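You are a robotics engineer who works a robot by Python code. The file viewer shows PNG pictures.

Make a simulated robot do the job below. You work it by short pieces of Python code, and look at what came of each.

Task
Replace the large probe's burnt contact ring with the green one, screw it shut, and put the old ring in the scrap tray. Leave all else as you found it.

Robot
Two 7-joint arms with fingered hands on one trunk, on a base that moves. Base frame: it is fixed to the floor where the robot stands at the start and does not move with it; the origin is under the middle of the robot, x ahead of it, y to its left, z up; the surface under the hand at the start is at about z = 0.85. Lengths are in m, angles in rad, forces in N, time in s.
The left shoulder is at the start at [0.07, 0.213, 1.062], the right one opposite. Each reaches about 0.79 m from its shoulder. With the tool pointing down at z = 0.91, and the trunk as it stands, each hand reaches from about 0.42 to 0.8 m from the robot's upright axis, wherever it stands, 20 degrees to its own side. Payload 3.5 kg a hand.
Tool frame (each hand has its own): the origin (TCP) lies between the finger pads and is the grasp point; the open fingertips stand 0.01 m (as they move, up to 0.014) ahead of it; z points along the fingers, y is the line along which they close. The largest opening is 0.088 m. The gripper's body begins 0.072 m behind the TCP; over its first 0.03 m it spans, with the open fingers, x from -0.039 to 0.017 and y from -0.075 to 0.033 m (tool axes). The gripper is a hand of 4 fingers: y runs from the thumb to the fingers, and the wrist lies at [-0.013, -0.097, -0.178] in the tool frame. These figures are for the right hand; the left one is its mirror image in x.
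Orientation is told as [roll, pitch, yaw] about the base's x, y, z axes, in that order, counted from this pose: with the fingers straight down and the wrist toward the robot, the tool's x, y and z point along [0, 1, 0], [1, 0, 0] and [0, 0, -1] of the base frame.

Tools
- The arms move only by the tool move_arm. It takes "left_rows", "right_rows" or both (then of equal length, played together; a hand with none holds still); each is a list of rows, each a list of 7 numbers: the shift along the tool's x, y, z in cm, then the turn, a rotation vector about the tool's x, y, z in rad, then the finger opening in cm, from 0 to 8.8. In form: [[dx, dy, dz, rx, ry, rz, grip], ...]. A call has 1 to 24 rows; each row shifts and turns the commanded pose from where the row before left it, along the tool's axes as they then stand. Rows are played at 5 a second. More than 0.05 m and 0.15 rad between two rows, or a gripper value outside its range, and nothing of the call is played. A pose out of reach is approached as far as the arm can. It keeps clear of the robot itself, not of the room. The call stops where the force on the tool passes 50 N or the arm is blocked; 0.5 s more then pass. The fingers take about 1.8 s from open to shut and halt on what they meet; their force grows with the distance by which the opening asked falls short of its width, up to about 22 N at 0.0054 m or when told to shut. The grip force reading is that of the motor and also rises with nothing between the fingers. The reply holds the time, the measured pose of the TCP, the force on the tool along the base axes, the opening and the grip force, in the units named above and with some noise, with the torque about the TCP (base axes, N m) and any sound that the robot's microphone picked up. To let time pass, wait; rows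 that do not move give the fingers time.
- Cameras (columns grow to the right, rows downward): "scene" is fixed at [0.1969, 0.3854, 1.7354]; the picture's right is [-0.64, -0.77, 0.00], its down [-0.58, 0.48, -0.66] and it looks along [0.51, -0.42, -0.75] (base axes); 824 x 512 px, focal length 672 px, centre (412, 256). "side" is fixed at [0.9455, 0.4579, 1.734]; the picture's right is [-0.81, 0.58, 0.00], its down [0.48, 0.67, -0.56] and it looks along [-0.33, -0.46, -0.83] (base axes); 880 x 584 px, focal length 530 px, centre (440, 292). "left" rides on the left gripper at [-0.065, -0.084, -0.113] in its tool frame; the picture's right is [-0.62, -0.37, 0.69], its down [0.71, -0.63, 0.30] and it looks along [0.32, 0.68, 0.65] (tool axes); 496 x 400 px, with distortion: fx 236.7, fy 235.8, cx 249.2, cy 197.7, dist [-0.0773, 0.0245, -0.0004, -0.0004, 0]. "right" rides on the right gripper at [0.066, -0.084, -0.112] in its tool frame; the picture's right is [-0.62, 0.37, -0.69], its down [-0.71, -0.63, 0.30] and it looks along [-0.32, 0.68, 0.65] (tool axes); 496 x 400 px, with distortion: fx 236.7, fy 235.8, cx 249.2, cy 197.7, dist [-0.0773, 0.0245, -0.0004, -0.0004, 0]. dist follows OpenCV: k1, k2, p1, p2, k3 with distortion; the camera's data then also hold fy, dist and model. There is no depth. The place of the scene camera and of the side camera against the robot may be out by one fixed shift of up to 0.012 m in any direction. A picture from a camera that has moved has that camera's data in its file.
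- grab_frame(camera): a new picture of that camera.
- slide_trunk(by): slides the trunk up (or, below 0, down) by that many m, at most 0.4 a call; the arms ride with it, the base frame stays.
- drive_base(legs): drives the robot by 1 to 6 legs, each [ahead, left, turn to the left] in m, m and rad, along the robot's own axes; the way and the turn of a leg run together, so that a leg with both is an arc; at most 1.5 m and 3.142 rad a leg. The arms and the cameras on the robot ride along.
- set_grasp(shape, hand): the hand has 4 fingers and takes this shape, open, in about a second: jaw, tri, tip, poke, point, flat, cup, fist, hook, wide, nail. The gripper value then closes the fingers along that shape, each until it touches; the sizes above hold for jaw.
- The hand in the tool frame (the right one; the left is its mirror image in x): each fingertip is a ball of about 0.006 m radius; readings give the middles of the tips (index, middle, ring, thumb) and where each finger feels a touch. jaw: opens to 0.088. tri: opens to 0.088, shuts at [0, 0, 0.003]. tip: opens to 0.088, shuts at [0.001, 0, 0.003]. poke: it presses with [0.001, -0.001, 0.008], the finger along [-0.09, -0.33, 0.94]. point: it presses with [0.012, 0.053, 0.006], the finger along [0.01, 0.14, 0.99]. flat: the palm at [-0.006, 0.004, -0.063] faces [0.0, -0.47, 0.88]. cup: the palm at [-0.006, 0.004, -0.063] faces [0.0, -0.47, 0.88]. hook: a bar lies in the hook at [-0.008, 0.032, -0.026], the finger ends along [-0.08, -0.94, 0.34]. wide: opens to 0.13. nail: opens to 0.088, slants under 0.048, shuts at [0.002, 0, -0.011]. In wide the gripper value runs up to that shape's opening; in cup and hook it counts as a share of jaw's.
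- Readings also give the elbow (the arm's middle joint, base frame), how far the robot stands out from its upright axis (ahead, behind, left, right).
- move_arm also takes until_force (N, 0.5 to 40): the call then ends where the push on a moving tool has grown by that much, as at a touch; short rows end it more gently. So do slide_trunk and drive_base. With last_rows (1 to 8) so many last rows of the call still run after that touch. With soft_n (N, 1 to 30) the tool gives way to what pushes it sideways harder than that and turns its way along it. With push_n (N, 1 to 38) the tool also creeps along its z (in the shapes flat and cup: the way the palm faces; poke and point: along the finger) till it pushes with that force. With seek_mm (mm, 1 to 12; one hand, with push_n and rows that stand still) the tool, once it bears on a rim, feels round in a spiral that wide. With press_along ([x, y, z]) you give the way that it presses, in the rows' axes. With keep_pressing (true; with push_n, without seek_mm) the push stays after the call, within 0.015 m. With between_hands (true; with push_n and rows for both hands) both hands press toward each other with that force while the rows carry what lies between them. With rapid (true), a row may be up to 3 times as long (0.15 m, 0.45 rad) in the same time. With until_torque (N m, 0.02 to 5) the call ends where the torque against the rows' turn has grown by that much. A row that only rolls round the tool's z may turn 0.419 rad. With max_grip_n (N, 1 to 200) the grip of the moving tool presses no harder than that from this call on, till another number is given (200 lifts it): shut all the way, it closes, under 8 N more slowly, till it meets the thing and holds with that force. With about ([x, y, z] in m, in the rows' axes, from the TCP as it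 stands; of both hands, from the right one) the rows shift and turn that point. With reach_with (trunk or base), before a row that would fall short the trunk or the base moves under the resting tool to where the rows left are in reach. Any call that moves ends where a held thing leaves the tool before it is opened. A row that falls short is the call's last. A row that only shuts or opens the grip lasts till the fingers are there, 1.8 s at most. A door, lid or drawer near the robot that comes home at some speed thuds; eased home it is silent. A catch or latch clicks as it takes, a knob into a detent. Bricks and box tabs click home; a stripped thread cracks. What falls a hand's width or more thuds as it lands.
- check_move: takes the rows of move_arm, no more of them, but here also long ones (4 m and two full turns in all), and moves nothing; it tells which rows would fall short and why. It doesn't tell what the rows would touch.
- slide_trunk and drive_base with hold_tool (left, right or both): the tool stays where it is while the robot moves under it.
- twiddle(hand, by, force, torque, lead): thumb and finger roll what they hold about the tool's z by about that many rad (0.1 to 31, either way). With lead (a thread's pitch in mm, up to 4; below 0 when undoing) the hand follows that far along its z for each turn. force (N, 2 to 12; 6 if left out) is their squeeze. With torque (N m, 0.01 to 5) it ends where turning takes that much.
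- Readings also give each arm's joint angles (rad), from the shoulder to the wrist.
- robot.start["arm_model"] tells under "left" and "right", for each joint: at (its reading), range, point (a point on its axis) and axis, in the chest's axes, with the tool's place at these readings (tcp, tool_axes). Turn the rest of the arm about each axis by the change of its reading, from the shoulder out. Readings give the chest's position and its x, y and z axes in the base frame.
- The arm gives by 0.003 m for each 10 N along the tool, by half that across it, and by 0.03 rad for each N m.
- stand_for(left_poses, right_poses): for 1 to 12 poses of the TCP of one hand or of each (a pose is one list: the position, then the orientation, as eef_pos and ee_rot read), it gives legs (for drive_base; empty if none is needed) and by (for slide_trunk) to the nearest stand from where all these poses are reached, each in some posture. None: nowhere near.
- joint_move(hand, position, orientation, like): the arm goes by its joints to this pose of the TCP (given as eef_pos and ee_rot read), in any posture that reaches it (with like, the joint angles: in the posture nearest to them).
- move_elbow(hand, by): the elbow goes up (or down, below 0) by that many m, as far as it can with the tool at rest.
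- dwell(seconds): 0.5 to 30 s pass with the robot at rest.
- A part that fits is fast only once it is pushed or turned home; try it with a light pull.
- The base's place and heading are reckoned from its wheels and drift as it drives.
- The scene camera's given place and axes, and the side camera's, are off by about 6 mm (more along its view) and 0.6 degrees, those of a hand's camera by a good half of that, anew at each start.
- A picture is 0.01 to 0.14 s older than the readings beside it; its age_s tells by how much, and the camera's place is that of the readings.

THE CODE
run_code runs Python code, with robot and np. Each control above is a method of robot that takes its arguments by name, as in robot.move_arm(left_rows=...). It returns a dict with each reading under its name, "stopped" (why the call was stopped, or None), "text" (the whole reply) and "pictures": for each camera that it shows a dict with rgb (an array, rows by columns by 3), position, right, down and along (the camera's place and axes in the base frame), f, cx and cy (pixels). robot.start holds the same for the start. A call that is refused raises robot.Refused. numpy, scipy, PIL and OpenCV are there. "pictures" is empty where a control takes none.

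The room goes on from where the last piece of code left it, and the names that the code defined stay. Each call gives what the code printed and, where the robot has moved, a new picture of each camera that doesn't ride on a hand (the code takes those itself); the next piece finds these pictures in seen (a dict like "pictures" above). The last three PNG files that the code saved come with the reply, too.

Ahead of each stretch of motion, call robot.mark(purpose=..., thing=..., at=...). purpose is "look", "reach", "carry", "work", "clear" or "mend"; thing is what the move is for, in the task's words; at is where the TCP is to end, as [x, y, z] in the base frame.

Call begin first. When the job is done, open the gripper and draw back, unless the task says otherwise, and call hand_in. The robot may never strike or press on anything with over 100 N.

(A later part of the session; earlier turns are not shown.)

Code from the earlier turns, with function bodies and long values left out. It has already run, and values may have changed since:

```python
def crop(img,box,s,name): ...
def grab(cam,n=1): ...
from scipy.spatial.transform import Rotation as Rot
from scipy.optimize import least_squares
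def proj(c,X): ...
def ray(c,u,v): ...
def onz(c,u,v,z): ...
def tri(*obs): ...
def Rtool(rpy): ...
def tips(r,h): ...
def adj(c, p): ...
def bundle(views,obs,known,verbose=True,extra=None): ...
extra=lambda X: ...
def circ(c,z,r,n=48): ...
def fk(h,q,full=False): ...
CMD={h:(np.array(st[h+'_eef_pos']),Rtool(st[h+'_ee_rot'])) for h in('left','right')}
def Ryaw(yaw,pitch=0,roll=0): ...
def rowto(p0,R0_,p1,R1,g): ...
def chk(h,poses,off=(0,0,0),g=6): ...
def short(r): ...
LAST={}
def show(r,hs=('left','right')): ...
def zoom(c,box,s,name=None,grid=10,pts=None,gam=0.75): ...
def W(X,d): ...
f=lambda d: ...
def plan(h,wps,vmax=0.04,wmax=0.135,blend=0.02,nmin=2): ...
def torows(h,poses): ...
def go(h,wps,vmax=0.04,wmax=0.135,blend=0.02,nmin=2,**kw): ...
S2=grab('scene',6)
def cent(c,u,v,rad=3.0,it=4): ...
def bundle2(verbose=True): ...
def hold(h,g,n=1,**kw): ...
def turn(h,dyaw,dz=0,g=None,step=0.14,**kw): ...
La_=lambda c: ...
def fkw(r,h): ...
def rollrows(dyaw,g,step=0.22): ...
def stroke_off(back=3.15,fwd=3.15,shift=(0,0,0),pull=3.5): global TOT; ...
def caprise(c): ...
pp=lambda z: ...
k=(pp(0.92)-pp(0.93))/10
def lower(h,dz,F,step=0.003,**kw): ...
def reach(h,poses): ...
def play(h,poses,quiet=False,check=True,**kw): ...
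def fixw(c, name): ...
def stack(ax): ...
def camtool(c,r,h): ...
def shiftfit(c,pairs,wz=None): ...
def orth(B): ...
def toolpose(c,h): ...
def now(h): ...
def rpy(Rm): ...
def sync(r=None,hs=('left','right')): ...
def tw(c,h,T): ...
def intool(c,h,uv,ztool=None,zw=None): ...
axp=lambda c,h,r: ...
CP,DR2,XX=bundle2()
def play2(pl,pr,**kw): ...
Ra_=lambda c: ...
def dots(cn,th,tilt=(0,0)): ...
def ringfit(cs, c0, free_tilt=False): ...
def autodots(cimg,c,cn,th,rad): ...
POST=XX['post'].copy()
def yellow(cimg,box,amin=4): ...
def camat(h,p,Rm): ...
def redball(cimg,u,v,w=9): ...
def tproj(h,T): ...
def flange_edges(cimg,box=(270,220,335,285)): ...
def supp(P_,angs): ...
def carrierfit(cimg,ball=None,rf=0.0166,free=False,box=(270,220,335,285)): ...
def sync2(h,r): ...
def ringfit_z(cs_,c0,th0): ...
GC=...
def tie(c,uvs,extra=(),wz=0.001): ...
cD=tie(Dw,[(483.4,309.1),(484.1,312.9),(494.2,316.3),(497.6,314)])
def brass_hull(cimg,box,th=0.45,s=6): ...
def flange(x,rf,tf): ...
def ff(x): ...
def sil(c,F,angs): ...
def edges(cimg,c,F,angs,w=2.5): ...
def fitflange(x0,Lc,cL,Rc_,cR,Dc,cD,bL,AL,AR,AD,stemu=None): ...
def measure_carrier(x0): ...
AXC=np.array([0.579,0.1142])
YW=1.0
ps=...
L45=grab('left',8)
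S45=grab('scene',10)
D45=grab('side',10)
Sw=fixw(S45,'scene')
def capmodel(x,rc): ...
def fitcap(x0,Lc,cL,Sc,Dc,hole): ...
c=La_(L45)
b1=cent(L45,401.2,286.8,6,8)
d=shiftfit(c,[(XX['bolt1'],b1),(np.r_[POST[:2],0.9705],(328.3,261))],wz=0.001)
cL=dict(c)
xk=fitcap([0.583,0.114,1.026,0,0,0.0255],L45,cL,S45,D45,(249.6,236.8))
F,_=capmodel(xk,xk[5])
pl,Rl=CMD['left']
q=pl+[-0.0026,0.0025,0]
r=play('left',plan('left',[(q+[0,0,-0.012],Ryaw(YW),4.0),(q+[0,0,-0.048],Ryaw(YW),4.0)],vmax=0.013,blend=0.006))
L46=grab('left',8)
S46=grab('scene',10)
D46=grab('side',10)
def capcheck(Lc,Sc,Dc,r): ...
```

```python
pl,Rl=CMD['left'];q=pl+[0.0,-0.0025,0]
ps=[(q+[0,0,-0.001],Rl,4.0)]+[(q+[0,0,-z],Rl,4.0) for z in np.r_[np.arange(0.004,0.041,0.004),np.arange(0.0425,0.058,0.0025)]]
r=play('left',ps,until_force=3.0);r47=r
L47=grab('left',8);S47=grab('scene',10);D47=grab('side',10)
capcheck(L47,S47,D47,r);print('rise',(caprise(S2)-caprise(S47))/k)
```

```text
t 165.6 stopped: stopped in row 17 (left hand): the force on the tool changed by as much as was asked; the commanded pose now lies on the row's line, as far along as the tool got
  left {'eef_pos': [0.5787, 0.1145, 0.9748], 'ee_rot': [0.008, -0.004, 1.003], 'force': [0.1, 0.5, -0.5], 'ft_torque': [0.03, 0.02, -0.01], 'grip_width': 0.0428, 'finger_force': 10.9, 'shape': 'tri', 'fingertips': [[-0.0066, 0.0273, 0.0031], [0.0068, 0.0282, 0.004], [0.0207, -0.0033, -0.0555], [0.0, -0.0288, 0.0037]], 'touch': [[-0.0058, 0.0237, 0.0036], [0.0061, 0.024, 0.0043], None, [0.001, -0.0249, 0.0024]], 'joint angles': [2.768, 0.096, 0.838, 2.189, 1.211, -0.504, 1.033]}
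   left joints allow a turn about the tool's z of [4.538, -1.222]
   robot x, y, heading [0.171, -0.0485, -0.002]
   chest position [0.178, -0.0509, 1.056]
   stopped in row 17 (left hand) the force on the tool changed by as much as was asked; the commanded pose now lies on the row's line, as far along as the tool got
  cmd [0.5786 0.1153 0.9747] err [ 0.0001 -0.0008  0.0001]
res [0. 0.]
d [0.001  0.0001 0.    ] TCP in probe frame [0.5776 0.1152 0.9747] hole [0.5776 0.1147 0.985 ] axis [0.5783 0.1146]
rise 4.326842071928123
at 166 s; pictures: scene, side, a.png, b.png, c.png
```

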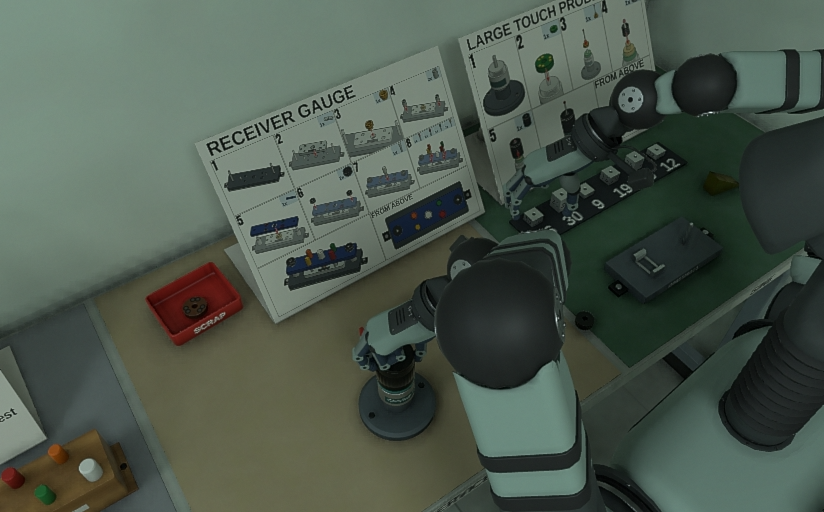

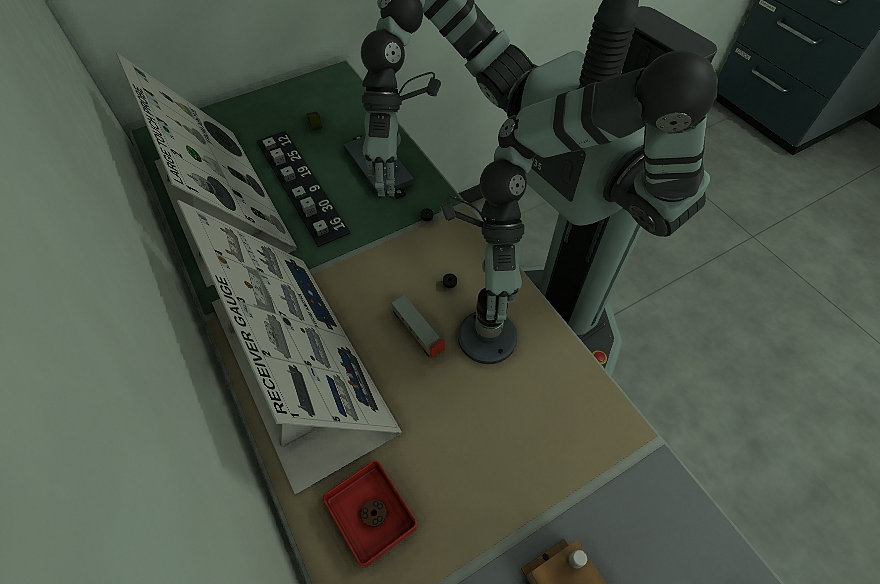

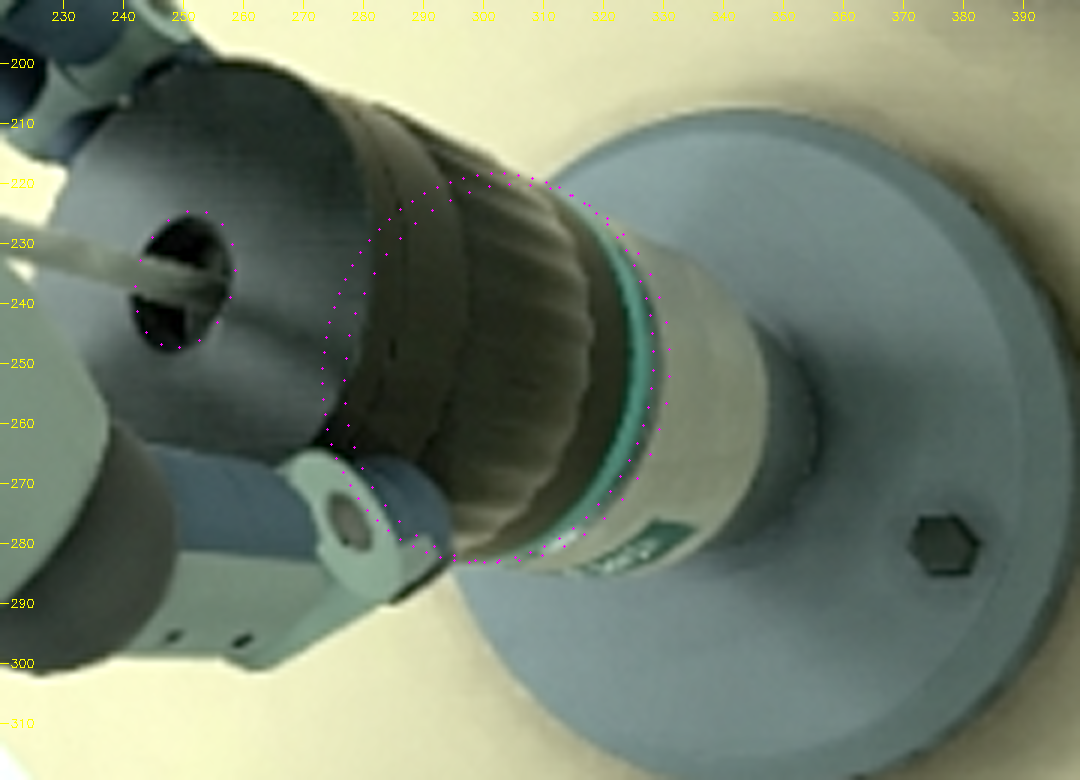

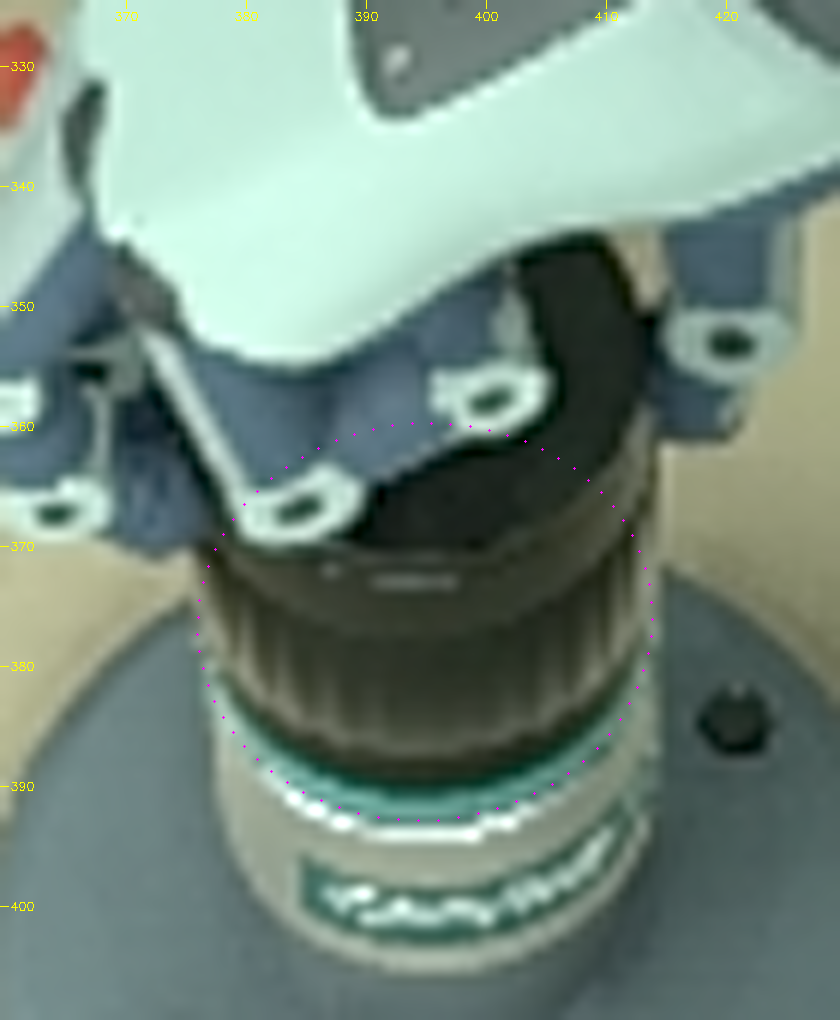

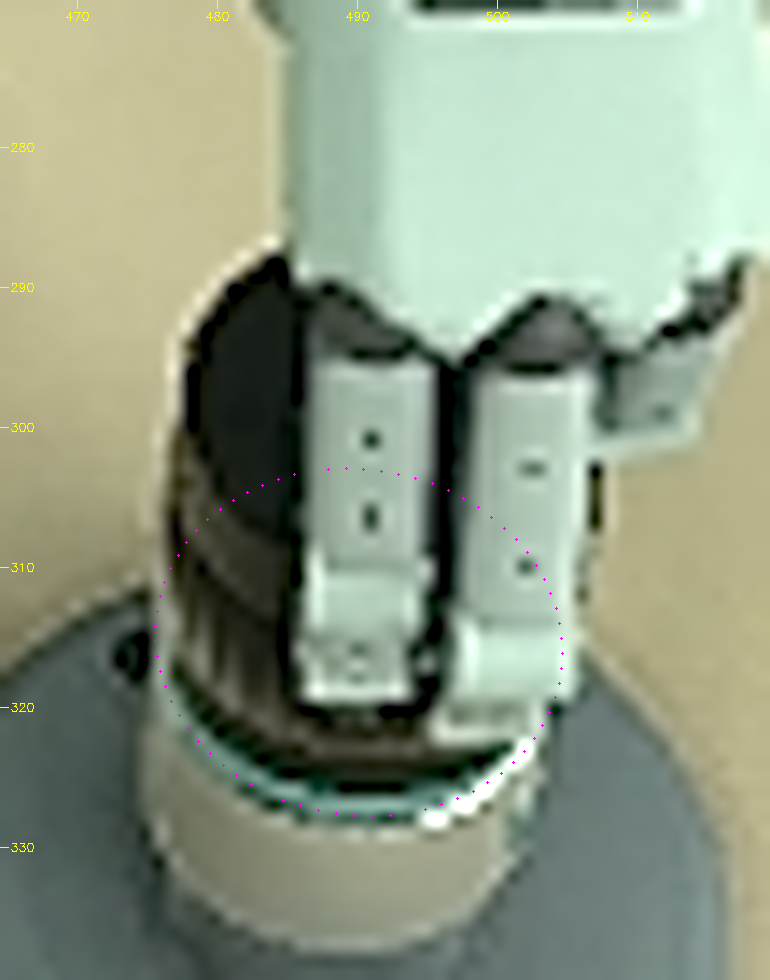

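```python
robot.mark(purpose='work',thing="large probe's cap",at=[0.579,0.1145,0.97])
ON=0
def stroke_on(fwd=3.15,push=3,tq=0.3,step=0.22,g=4.0):
    global ON
    y0=LAST['r']['left_ee_rot'][2]
    rb=robot.move_arm(left_rows=rollrows(-fwd,g,step),push_n=push,until_torque=tq);show(rb,('left',))
    ON+=y0-rb['left_ee_rot'][2]
    Sx=grab('scene',8);print('ON',ON,'turns',ON/6.283,'rise',(caprise(S2)-caprise(Sx))/k)
    return rb,Sx
r,Sx=stroke_on()
Lx=grab('left',4)
zoom(Lx,(180,160,400,340),5,'a.png',grid=20)
zoom(Sx,(355,320,445,420),10,'b.png')
```

```text
t 169.3 stopped: None
  left {'eef_pos': [0.5794, 0.1161, 0.9738], 'ee_rot': [-0.008, 0.0, -2.149], 'force': [0.2, -0.6, 1.8], 'ft_torque': [-0.01, -0.01, 0.05], 'grip_width': 0.0429, 'finger_force': 11.2, 'shape': 'tri', 'fingertips': [[-0.0079, 0.0266, 0.0045], [0.0082, 0.0273, 0.0032], [0.0207, -0.0033, -0.0555], [0.0, -0.0288, 0.0037]], 'touch': [[-0.0059, 0.0236, 0.0039], [0.0067, 0.024, 0.0034], None, [0.0004, -0.0253, 0.0038]], 'joint angles': [2.587, 0.599, 0.541, 1.81, 0.38, -1.222, -2.166]}
   left joints allow a turn about the tool's z of [1.396, -4.538]
   robot x, y, heading [0.1709, -0.0485, -0.002]
   chest position [0.1784, -0.0504, 1.056]
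ON 3.152 turns 0.5016711761897182 rise 3.4191973537785763
at 169 s; pictures: scene, side, a.png, b.png
```

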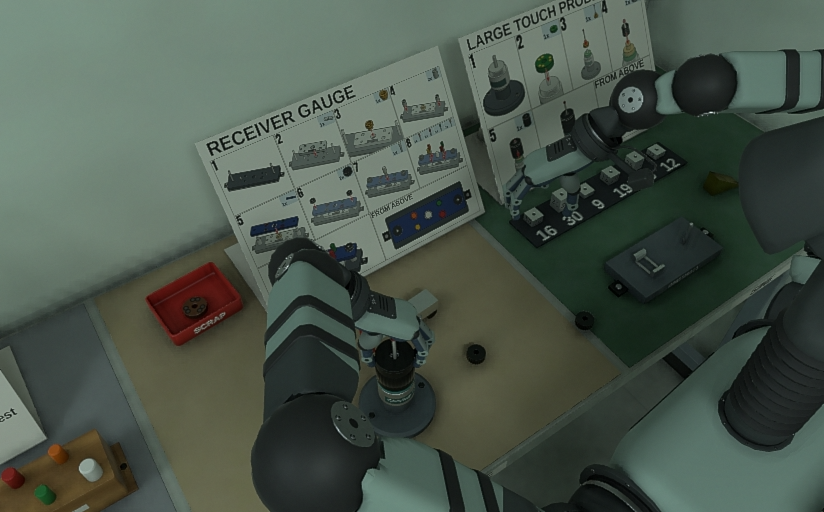

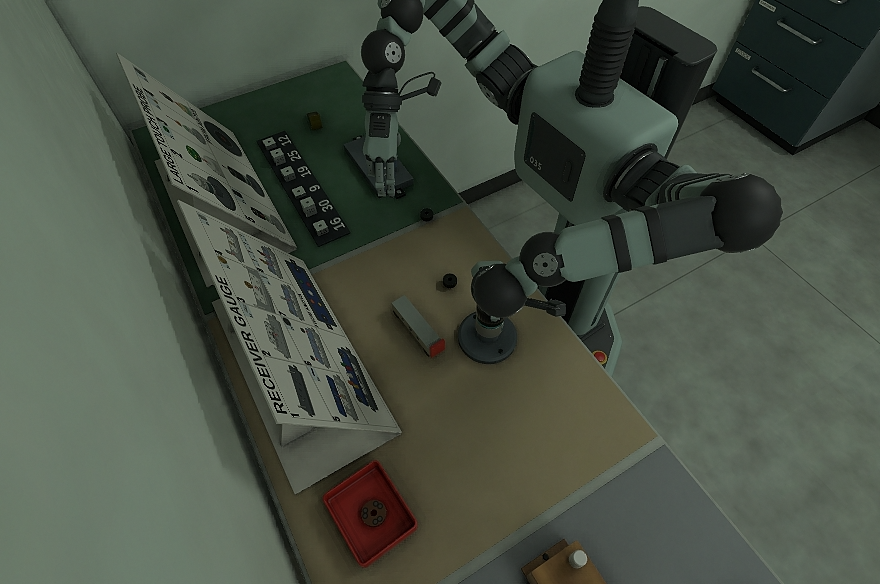

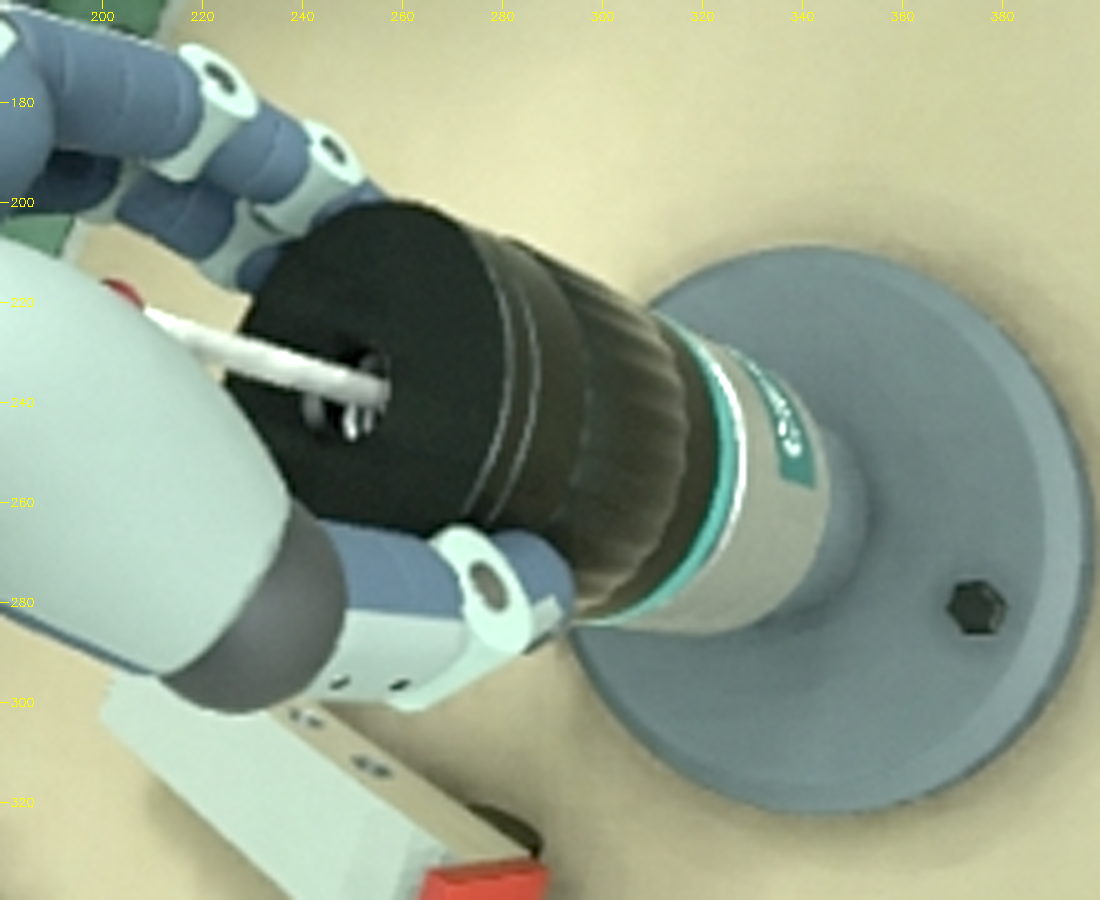

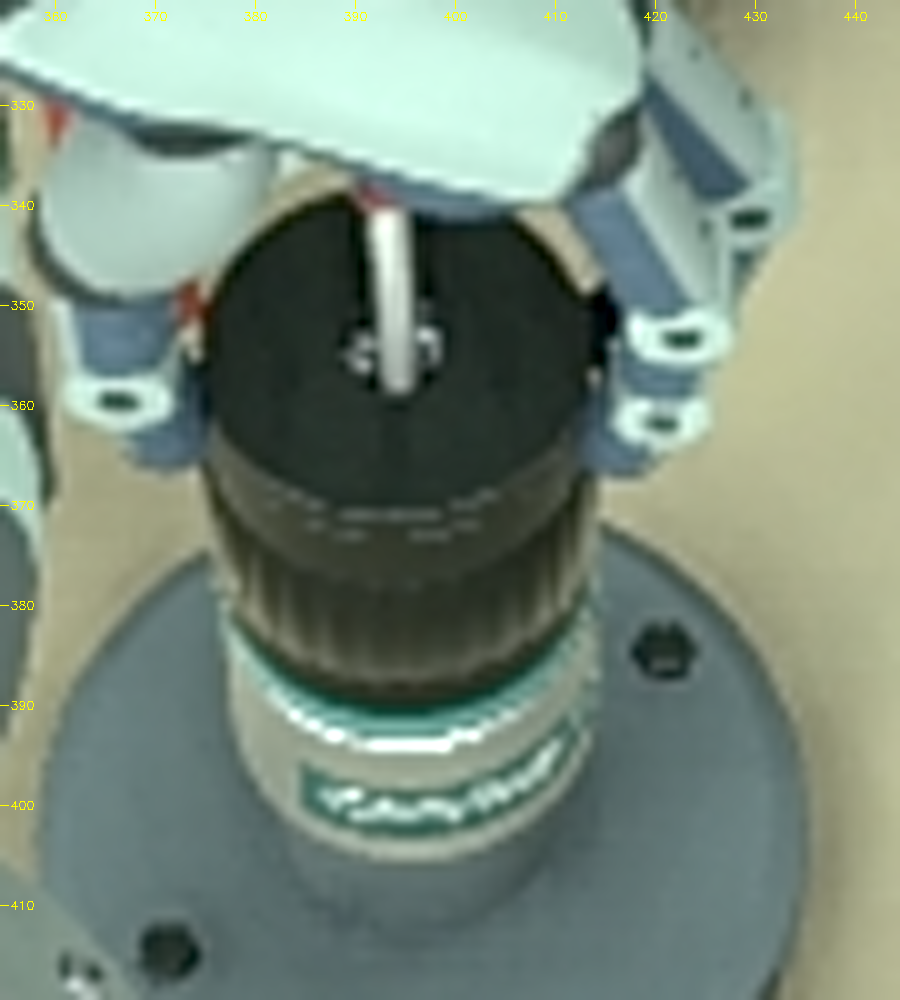

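```python
def regrip_on(back=3.15,zt=None):
    r0=LAST['r'];z=(r0['left_eef_pos'][2]+now('left')[0][2])/2
    dz=0 if zt is None else float(np.clip(zt-z,-0.002,0.003))
    rr=rollrows(back,6.4,0.33)
    if abs(dz)>0.0007:
        rr[0][2]=-dz*100;rr[0][5]=max(rr[0][5],-0.149)
    ra=robot.move_arm(left_rows=[[0,0,0,0,0,0,6.4]]+rr+[[0,0,0,0,0,0,4.0]]);LAST['r']=ra
    print('regrip',dz,ra['stopped'],ra['left_eef_pos'],ra['left_ee_rot'],ra['left_force'],ra['left_finger_force'],[q for q in ra if 'reach' in q])
    return ra
for zt in(0.9735,0.9728):
    ra=regrip_on(zt=zt)
    if ra['stopped'] or any('out of reach' in q for q in ra): break
    r,Sx=stroke_on(step=0.25)
    if r['stopped']: break
zoom(Sx,(355,320,445,420),10,'b.png')
```

```text
regrip -0.0001241775999047956 None [0.5788, 0.1138, 0.9713] [0.009, 0.0, 1.003] [0.2, 0.9, -0.6] 10.2 []
t 177.9 stopped: None
  left {'eef_pos': [0.5782, 0.1157, 0.9707], 'ee_rot': [0.002, -0.005, -2.148], 'force': [0.8, 0.4, 1.6], 'ft_torque': [0.0, -0.01, 0.05], 'grip_width': 0.0429, 'finger_force': 11.6, 'shape': 'tri', 'fingertips': [[-0.0066, 0.0275, 0.0035], [0.0082, 0.0273, 0.0032], [0.0212, -0.0043, -0.0546], [0.0004, -0.0289, 0.0034]], 'touch': [[-0.0062, 0.0247, 0.003], [0.007, 0.0241, 0.0029], None, [-0.0002, -0.0252, 0.003]], 'joint angles': [2.559, 0.63, 0.6, 1.812, 0.476, -1.204, -2.22]}
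   left joints allow a turn about the tool's z of [1.396, -4.538]
   robot x, y, heading [0.171, -0.0484, -0.002]
   chest position [0.1788, -0.0525, 1.0566]
ON 6.303 turns 1.0031831927423205 rise 2.857545357583945
regrip 0.001793934229140537 None [0.5766, 0.1138, 0.9713] [0.008, -0.001, 0.999] [1.0, 0.8, 0.2] 8.8 []
t 186.5 stopped: None
  left {'eef_pos': [0.5797, 0.1153, 0.969], 'ee_rot': [-0.002, -0.006, -2.154], 'force': [2.3, -0.3, 3.3], 'ft_torque': [-0.04, -0.01, 0.0], 'grip_width': 0.0425, 'finger_force': 11.2, 'shape': 'tri', 'fingertips': [[-0.0071, 0.0268, 0.0043], [0.0082, 0.0276, 0.0027], [0.0212, -0.0036, -0.0552], [0.0006, -0.0301, 0.0019]], 'touch': [[-0.006, 0.0239, 0.0026], [0.0064, 0.0243, 0.0029], None, [0.0001, -0.0257, 0.0024]], 'joint angles': [2.557, 0.625, 0.595, 1.808, 0.466, -1.208, -2.218]}
   left joints allow a turn about the tool's z of [1.396, -4.538]
   robot x, y, heading [0.171, -0.0485, -0.002]
   chest position [0.1795, -0.0525, 1.0563]
ON 9.456 turns 1.5050135285691546 rise 1.8583097371714419
at 186 s; pictures: scene, side, b.png
```

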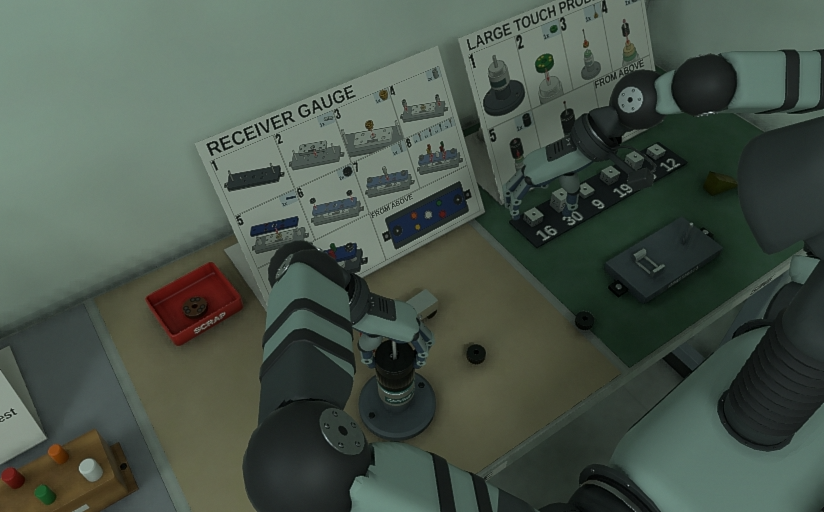

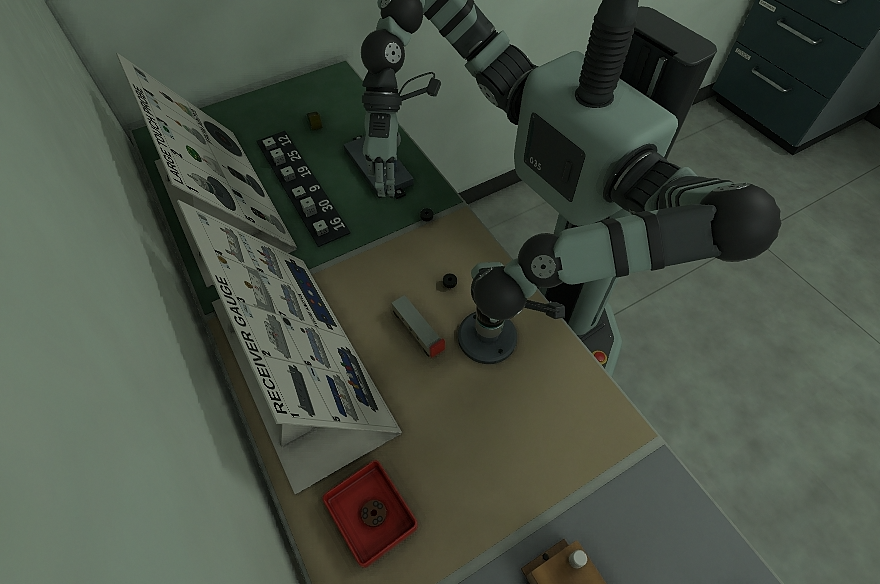

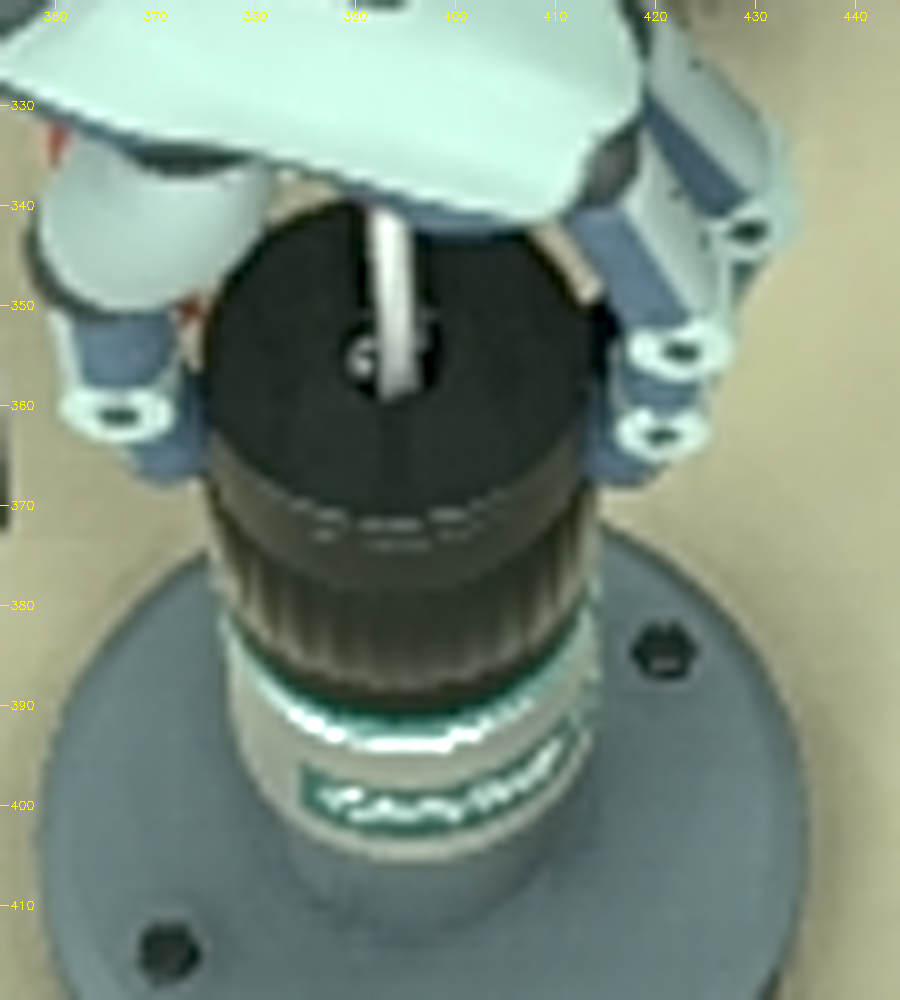

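```python
for back,zt in((3.15,0.9725),(3.4,0.972)):
    ra=regrip_on(back=back,zt=zt)
    if ra['stopped'] or any('out of reach' in q for q in ra): break
    r,Sx=stroke_on(fwd=3.4,step=0.25)
    if r['stopped']: break
zoom(Sx,(355,320,445,420),10,'b.png')
```

```text
regrip 0.003 None [0.5787, 0.1145, 0.9707] [0.008, 0.001, 0.989] [1.0, 0.8, 0.4] 11.4 []
t 195.3 stopped: None
  left {'eef_pos': [0.5801, 0.115, 0.9695], 'ee_rot': [-0.004, -0.006, -2.408], 'force': [1.7, 0.2, 3.4], 'ft_torque': [0.0, -0.05, 0.02], 'grip_width': 0.0431, 'finger_force': 12.0, 'shape': 'tri', 'fingertips': [[-0.0074, 0.0268, 0.0034], [0.0078, 0.0288, 0.0025], [0.021, -0.0036, -0.0546], [-0.0007, -0.0297, 0.0025]], 'touch': [[-0.0061, 0.0235, 0.0031], [0.0062, 0.024, 0.0028], None, [0.0001, -0.0261, 0.0018]], 'joint angles': [2.543, 0.482, 0.532, 1.735, 0.447, -1.351, -2.459]}
   left joints allow a turn about the tool's z of [1.047, -4.887]
   robot x, y, heading [0.171, -0.0485, -0.002]
   chest position [0.1794, -0.0521, 1.0571]
ON 12.853 turns 2.0456788158522996 rise 2.1955534950318176
regrip 0.002616849569634372 None [0.5781, 0.1142, 0.9706] [0.008, 0.001, 0.99] [-0.3, 1.6, -0.1] 9.6 []
t 204.3 stopped: None
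  left {'eef_pos': [0.5794, 0.1133, 0.9696], 'ee_rot': [0.008, 0.0, -2.412], 'force': [3.7, -1.9, 2.8], 'ft_torque': [0.03, -0.03, 0.03], 'grip_width': 0.0426, 'finger_force': 11.6, 'shape': 'tri', 'fingertips': [[-0.0071, 0.0264, 0.0028], [0.0075, 0.0269, 0.0027], [0.0211, -0.0033, -0.0543], [0.0006, -0.0309, 0.0027]], 'touch': [[-0.0069, 0.0239, 0.0036], [0.0076, 0.0237, 0.0026], None, [-0.0003, -0.0254, 0.0033]], 'joint angles': [2.56, 0.478, 0.506, 1.747, 0.389, -1.346, -2.433]}
   left joints allow a turn about the tool's z of [1.047, -4.887]
   robot x, y, heading [0.171, -0.0485, -0.002]
   chest position [0.1791, -0.0516, 1.0563]
ON 16.255 turns 2.5871399013210246 rise 6.30224317868491
at 204 s; pictures: scene, side, b.png
```

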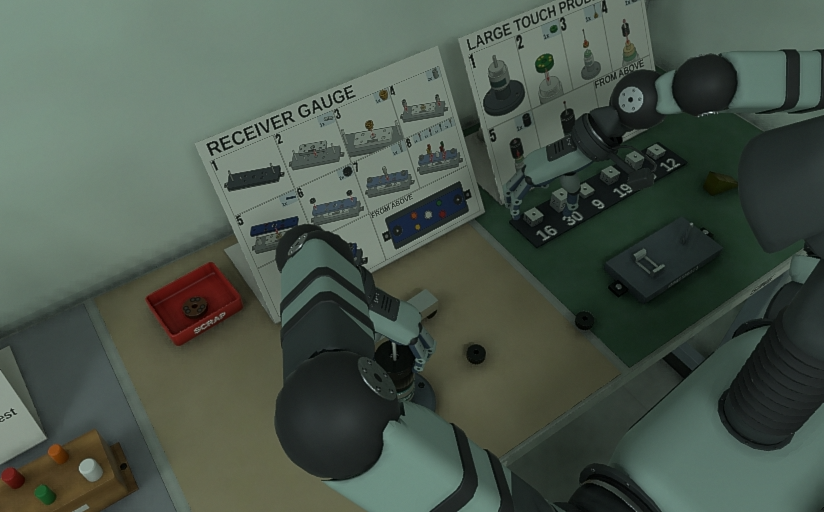

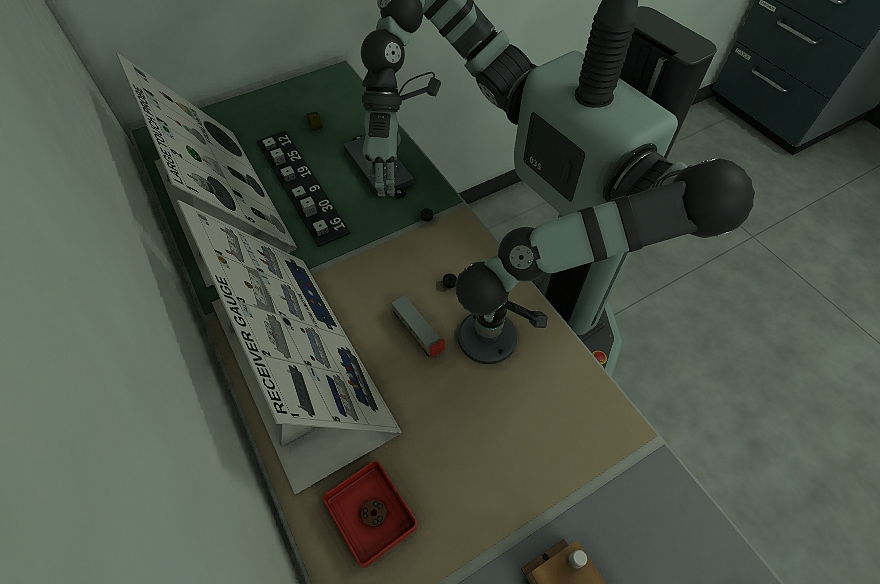

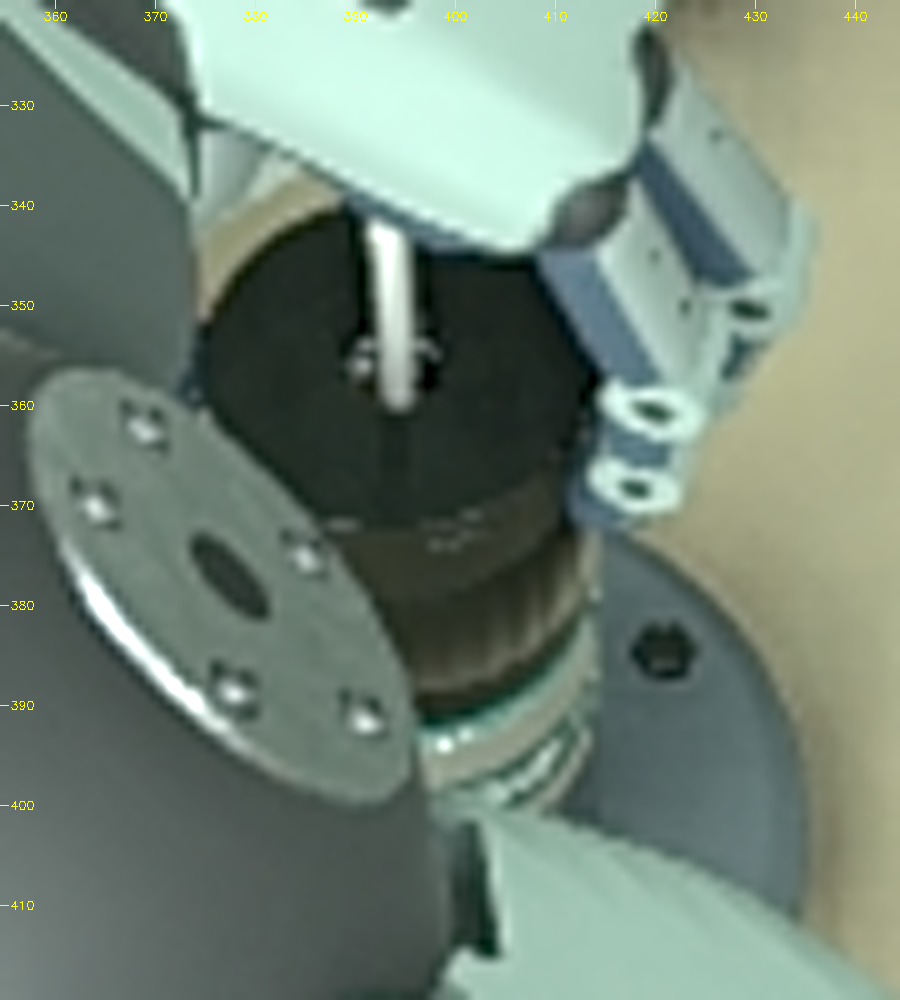

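```python
ra=regrip_on(back=3.4,zt=0.9715)
Sx=grab('scene',8);print('rise before',(caprise(S2)-caprise(Sx))/k)
y0=ra['left_ee_rot'][2]
steps=[0.1,0.22]+[0.25]*6+[0.18,0.12]+[0.08]*14
r=robot.move_arm(left_rows=[[0,0,0,0,0,s_,4.0] for s_ in steps],push_n=3,until_torque=0.25);show(r,('left',))
ON+=y0-r['left_ee_rot'][2];print('ON',ON,ON/6.283)
Sx=grab('scene',10);Lx=grab('left',6);print('rise',(caprise(S2)-caprise(Sx))/k)
zoom(Lx,(180,160,400,340),5,'a.png',grid=20)
zoom(Sx,(355,320,445,420),10,'b.png')
```

```text
regrip 0.00142176892913215 None [0.578, 0.1148, 0.9687] [0.008, 0.002, 0.986] [-0.4, 0.7, -0.3] 11.2 []
rise before 0.05920721462143363
t 214.0 stopped: stopped in row 16 (left hand): the torque grew by the amount asked; the commanded pose is now the measured one
  left {'eef_pos': [0.5815, 0.115, 0.9689], 'ee_rot': [0.01, -0.007, -1.547], 'force': [1.8, 0.0, 0.9], 'ft_torque': [0.03, 0.01, 0.22], 'grip_width': 0.0429, 'finger_force': 12.3, 'shape': 'tri', 'fingertips': [[-0.0064, 0.0286, 0.0042], [0.0082, 0.0272, 0.0031], [0.0203, -0.0045, -0.0547], [-0.0013, -0.0289, 0.0021]], 'touch': [[-0.0063, 0.0253, 0.0046], [0.006, 0.0238, 0.0037], None, [-0.0006, -0.0249, 0.0034]], 'joint angles': [2.63, 0.892, 0.691, 2.033, 0.56, -0.782, -1.696]}
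   left joints allow a turn about the tool's z of [1.92, -4.189]
   robot x, y, heading [0.1709, -0.0485, -0.002]
   chest position [0.1783, -0.0507, 1.0567]
   stopped in row 16 (left hand) the torque grew by the amount asked; the commanded pose is now the measured one
ON 18.788 2.9902912621359223
rise 0.3135765982155064
at 214 s; pictures: scene, side, a.png, b.png
```

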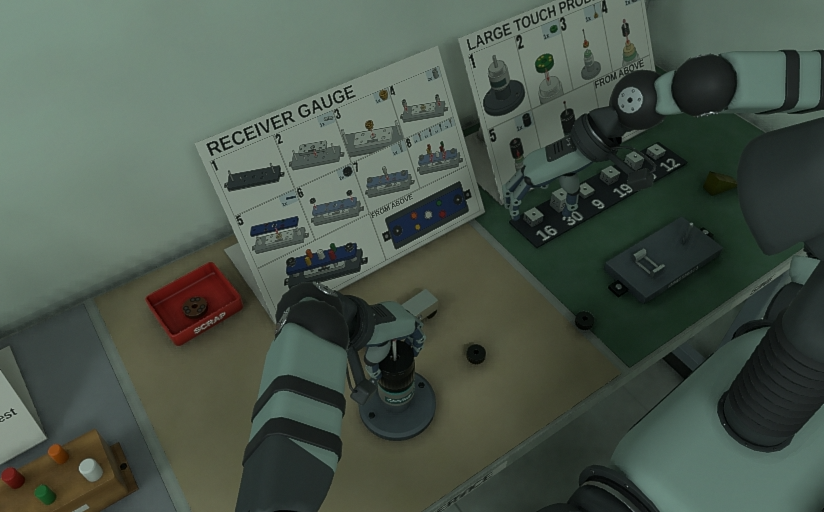

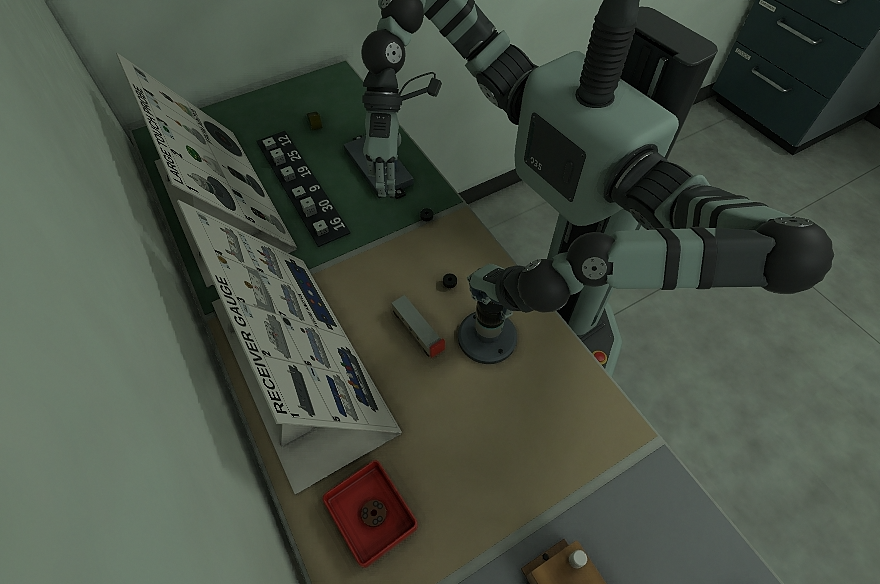

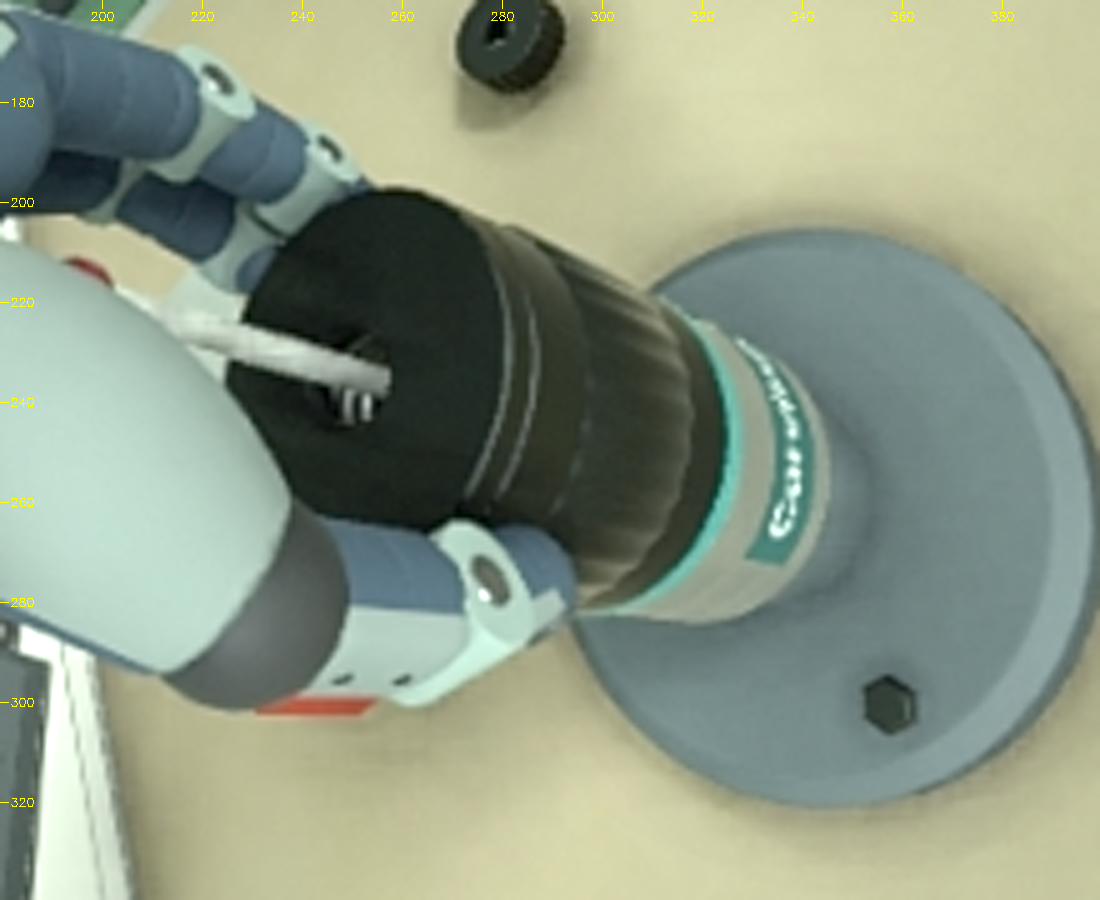

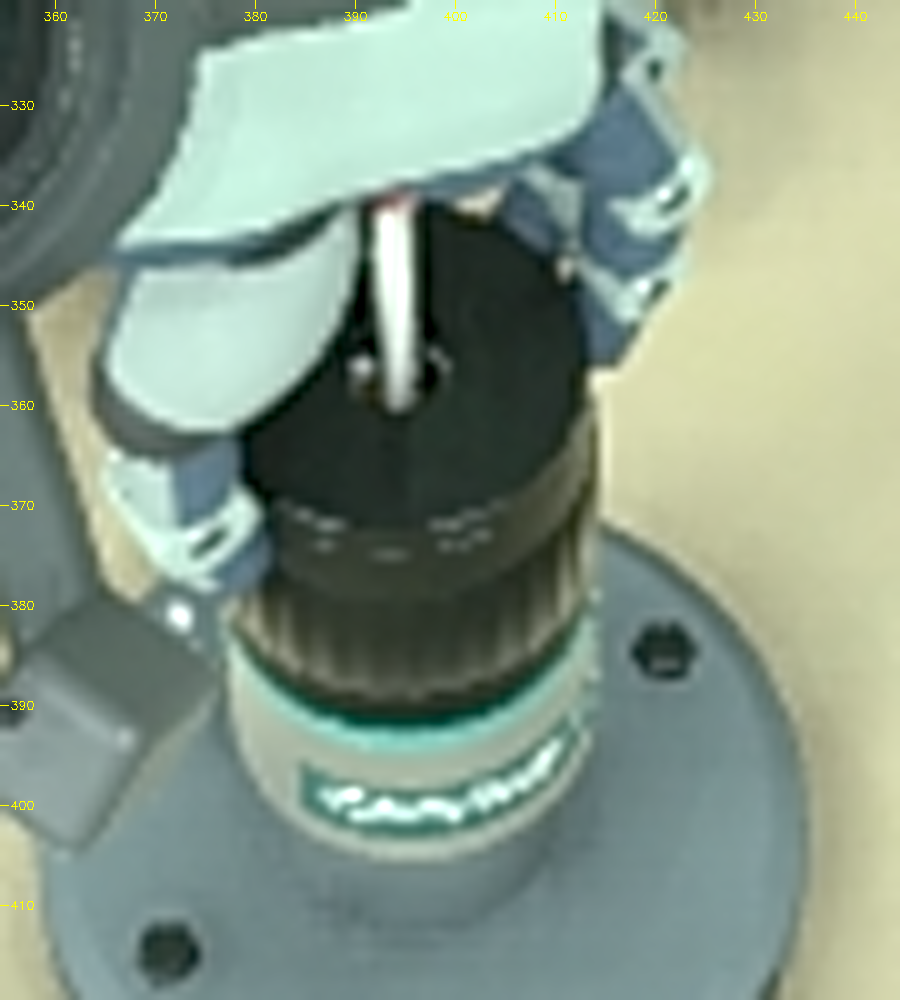

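```python
robot.mark(purpose='work', thing="large probe's cap", at=[0.580,0.115,0.969])
r=robot.move_arm(left_rows=[[0,0,0,0,0,0.025,4.0]]*10, until_torque=0.2)
print(r['text'])
c=grab('scene',6); zoom(c,(350,330,450,440),7,'snug_scene.png')
```

```text
time: 217.7
left_eef_pos: [0.5815, 0.1148, 0.9689]
left_ee_rot: [0.004, -0.003, -1.753]
left_force: [0.6, -0.4, 0.2]
left_ft_torque: [-0.01, -0.03, 0.34]
left_grip_width: 0.0431
left_finger_force: 12.3
left_shape: tri
left_fingertips: [[-0.0073, 0.0279, 0.0024], [0.0078, 0.0278, 0.0027], [0.0203, -0.0045, -0.0547], [-0.0007, -0.0289, 0.0029]]
left_touch: [[-0.0063, 0.0259, 0.0028], [0.006, 0.0254, 0.0029], -, [0.0003, -0.0246, 0.0028]]
left_joint angles: [2.595, 0.81, 0.667, 1.948, 0.525, -0.935, -1.874]
left_elbow: [0.3764, 0.3635, 1.2303]
right_eef_pos: [0.5985, -0.1631, 1.0484]
right_ee_rot: [0.0, 0.001, 0.847]
right_force: [0.5, -0.7, 1.0]
right_ft_torque: [0.01, -0.01, -0.01]
right_grip_width: 0.0596
right_finger_force: 0.1
right_shape: tri
right_fingertips: [[0.0085, 0.0359, 0.0029], [-0.0079, 0.036, 0.0029], [-0.0208, -0.0061, -0.0469], [0.0005, -0.036, 0.0034]]
right_joint angles: [2.681, 0.775, 1.033, 2.077, 0.803, -0.476, -0.874]
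right_elbow: [0.3569, -0.454, 1.2538]
left joints allow a turn about the tool's z of: [1.745, -4.363]
trunk travel left (down, up): [-0.62, 0.22]
robot x, y, heading: [0.1709, -0.0485, -0.002]
stands out: [0.479, 0.265, 0.493, 0.474]
chest position: [0.1784, -0.0509, 1.0567]
chest axes: [[1.0, -0.0016, -0.0027], [0.0016, 1.0, -0.0002], [0.0027, 0.0002, 1.0]]
stopped in row 10 (left hand): the torque grew by the amount asked; the commanded pose is now the measured one
at 218 s; pictures: scene, side, snug_scene.png
```

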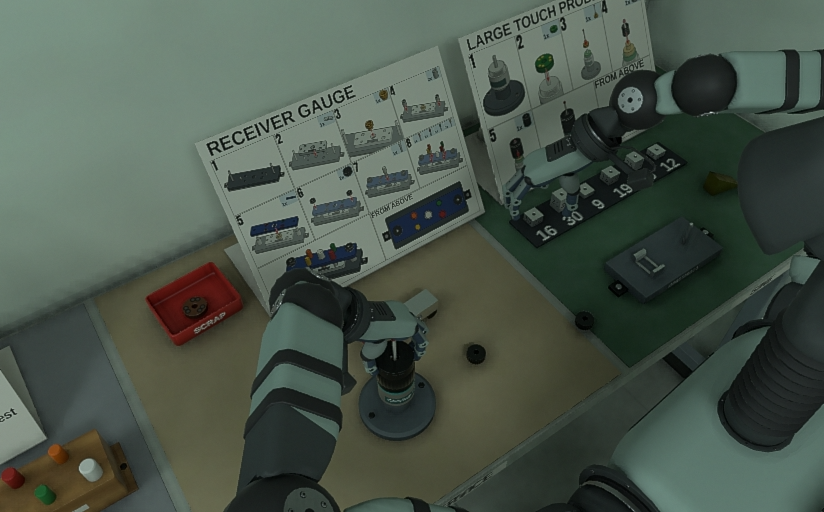

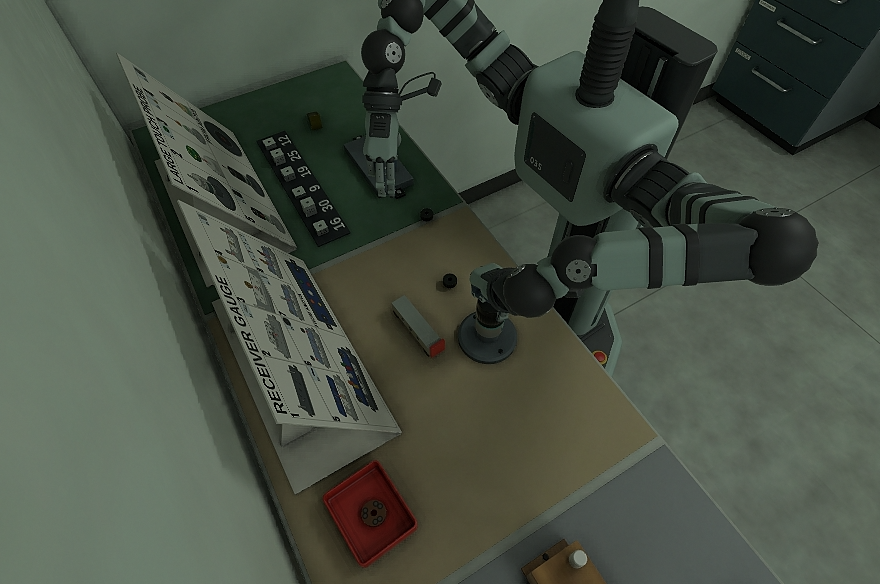

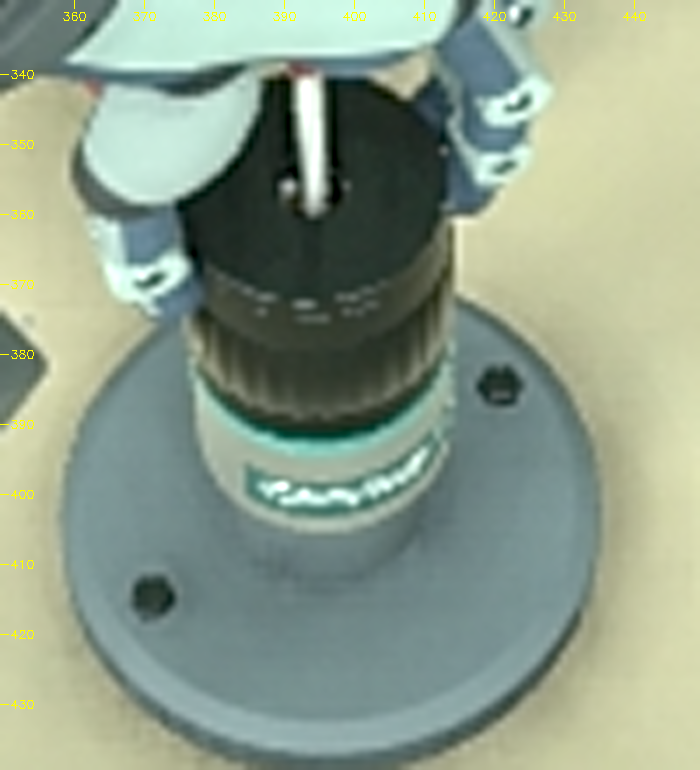

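```python
c=grab('scene',12)
print((caprise(S2)-caprise(c))/k)
from PIL import Image
def crop(c,box,s):
    a=c['rgb'][box[1]:box[3],box[0]:box[2]].astype(float)
    a=np.clip((a/170)**0.75,0,1)*255
    return np.array(Image.fromarray(a.astype(np.uint8)).resize((a.shape[1]*s,a.shape[0]*s),Image.BICUBIC))
box=(365,335,428,420)
Image.fromarray(np.hstack([crop(S2,box,9),crop(c,box,9)])).save('cmp.png')
L=grab('left',4); Image.fromarray(np.clip((L['rgb']/200)**0.75*255,0,255).astype(np.uint8)).resize((992,800),Image.BICUBIC).save('left.png')
```

```text
0.2573047176216913
at 218 s; pictures: cmp.png, left.png
```

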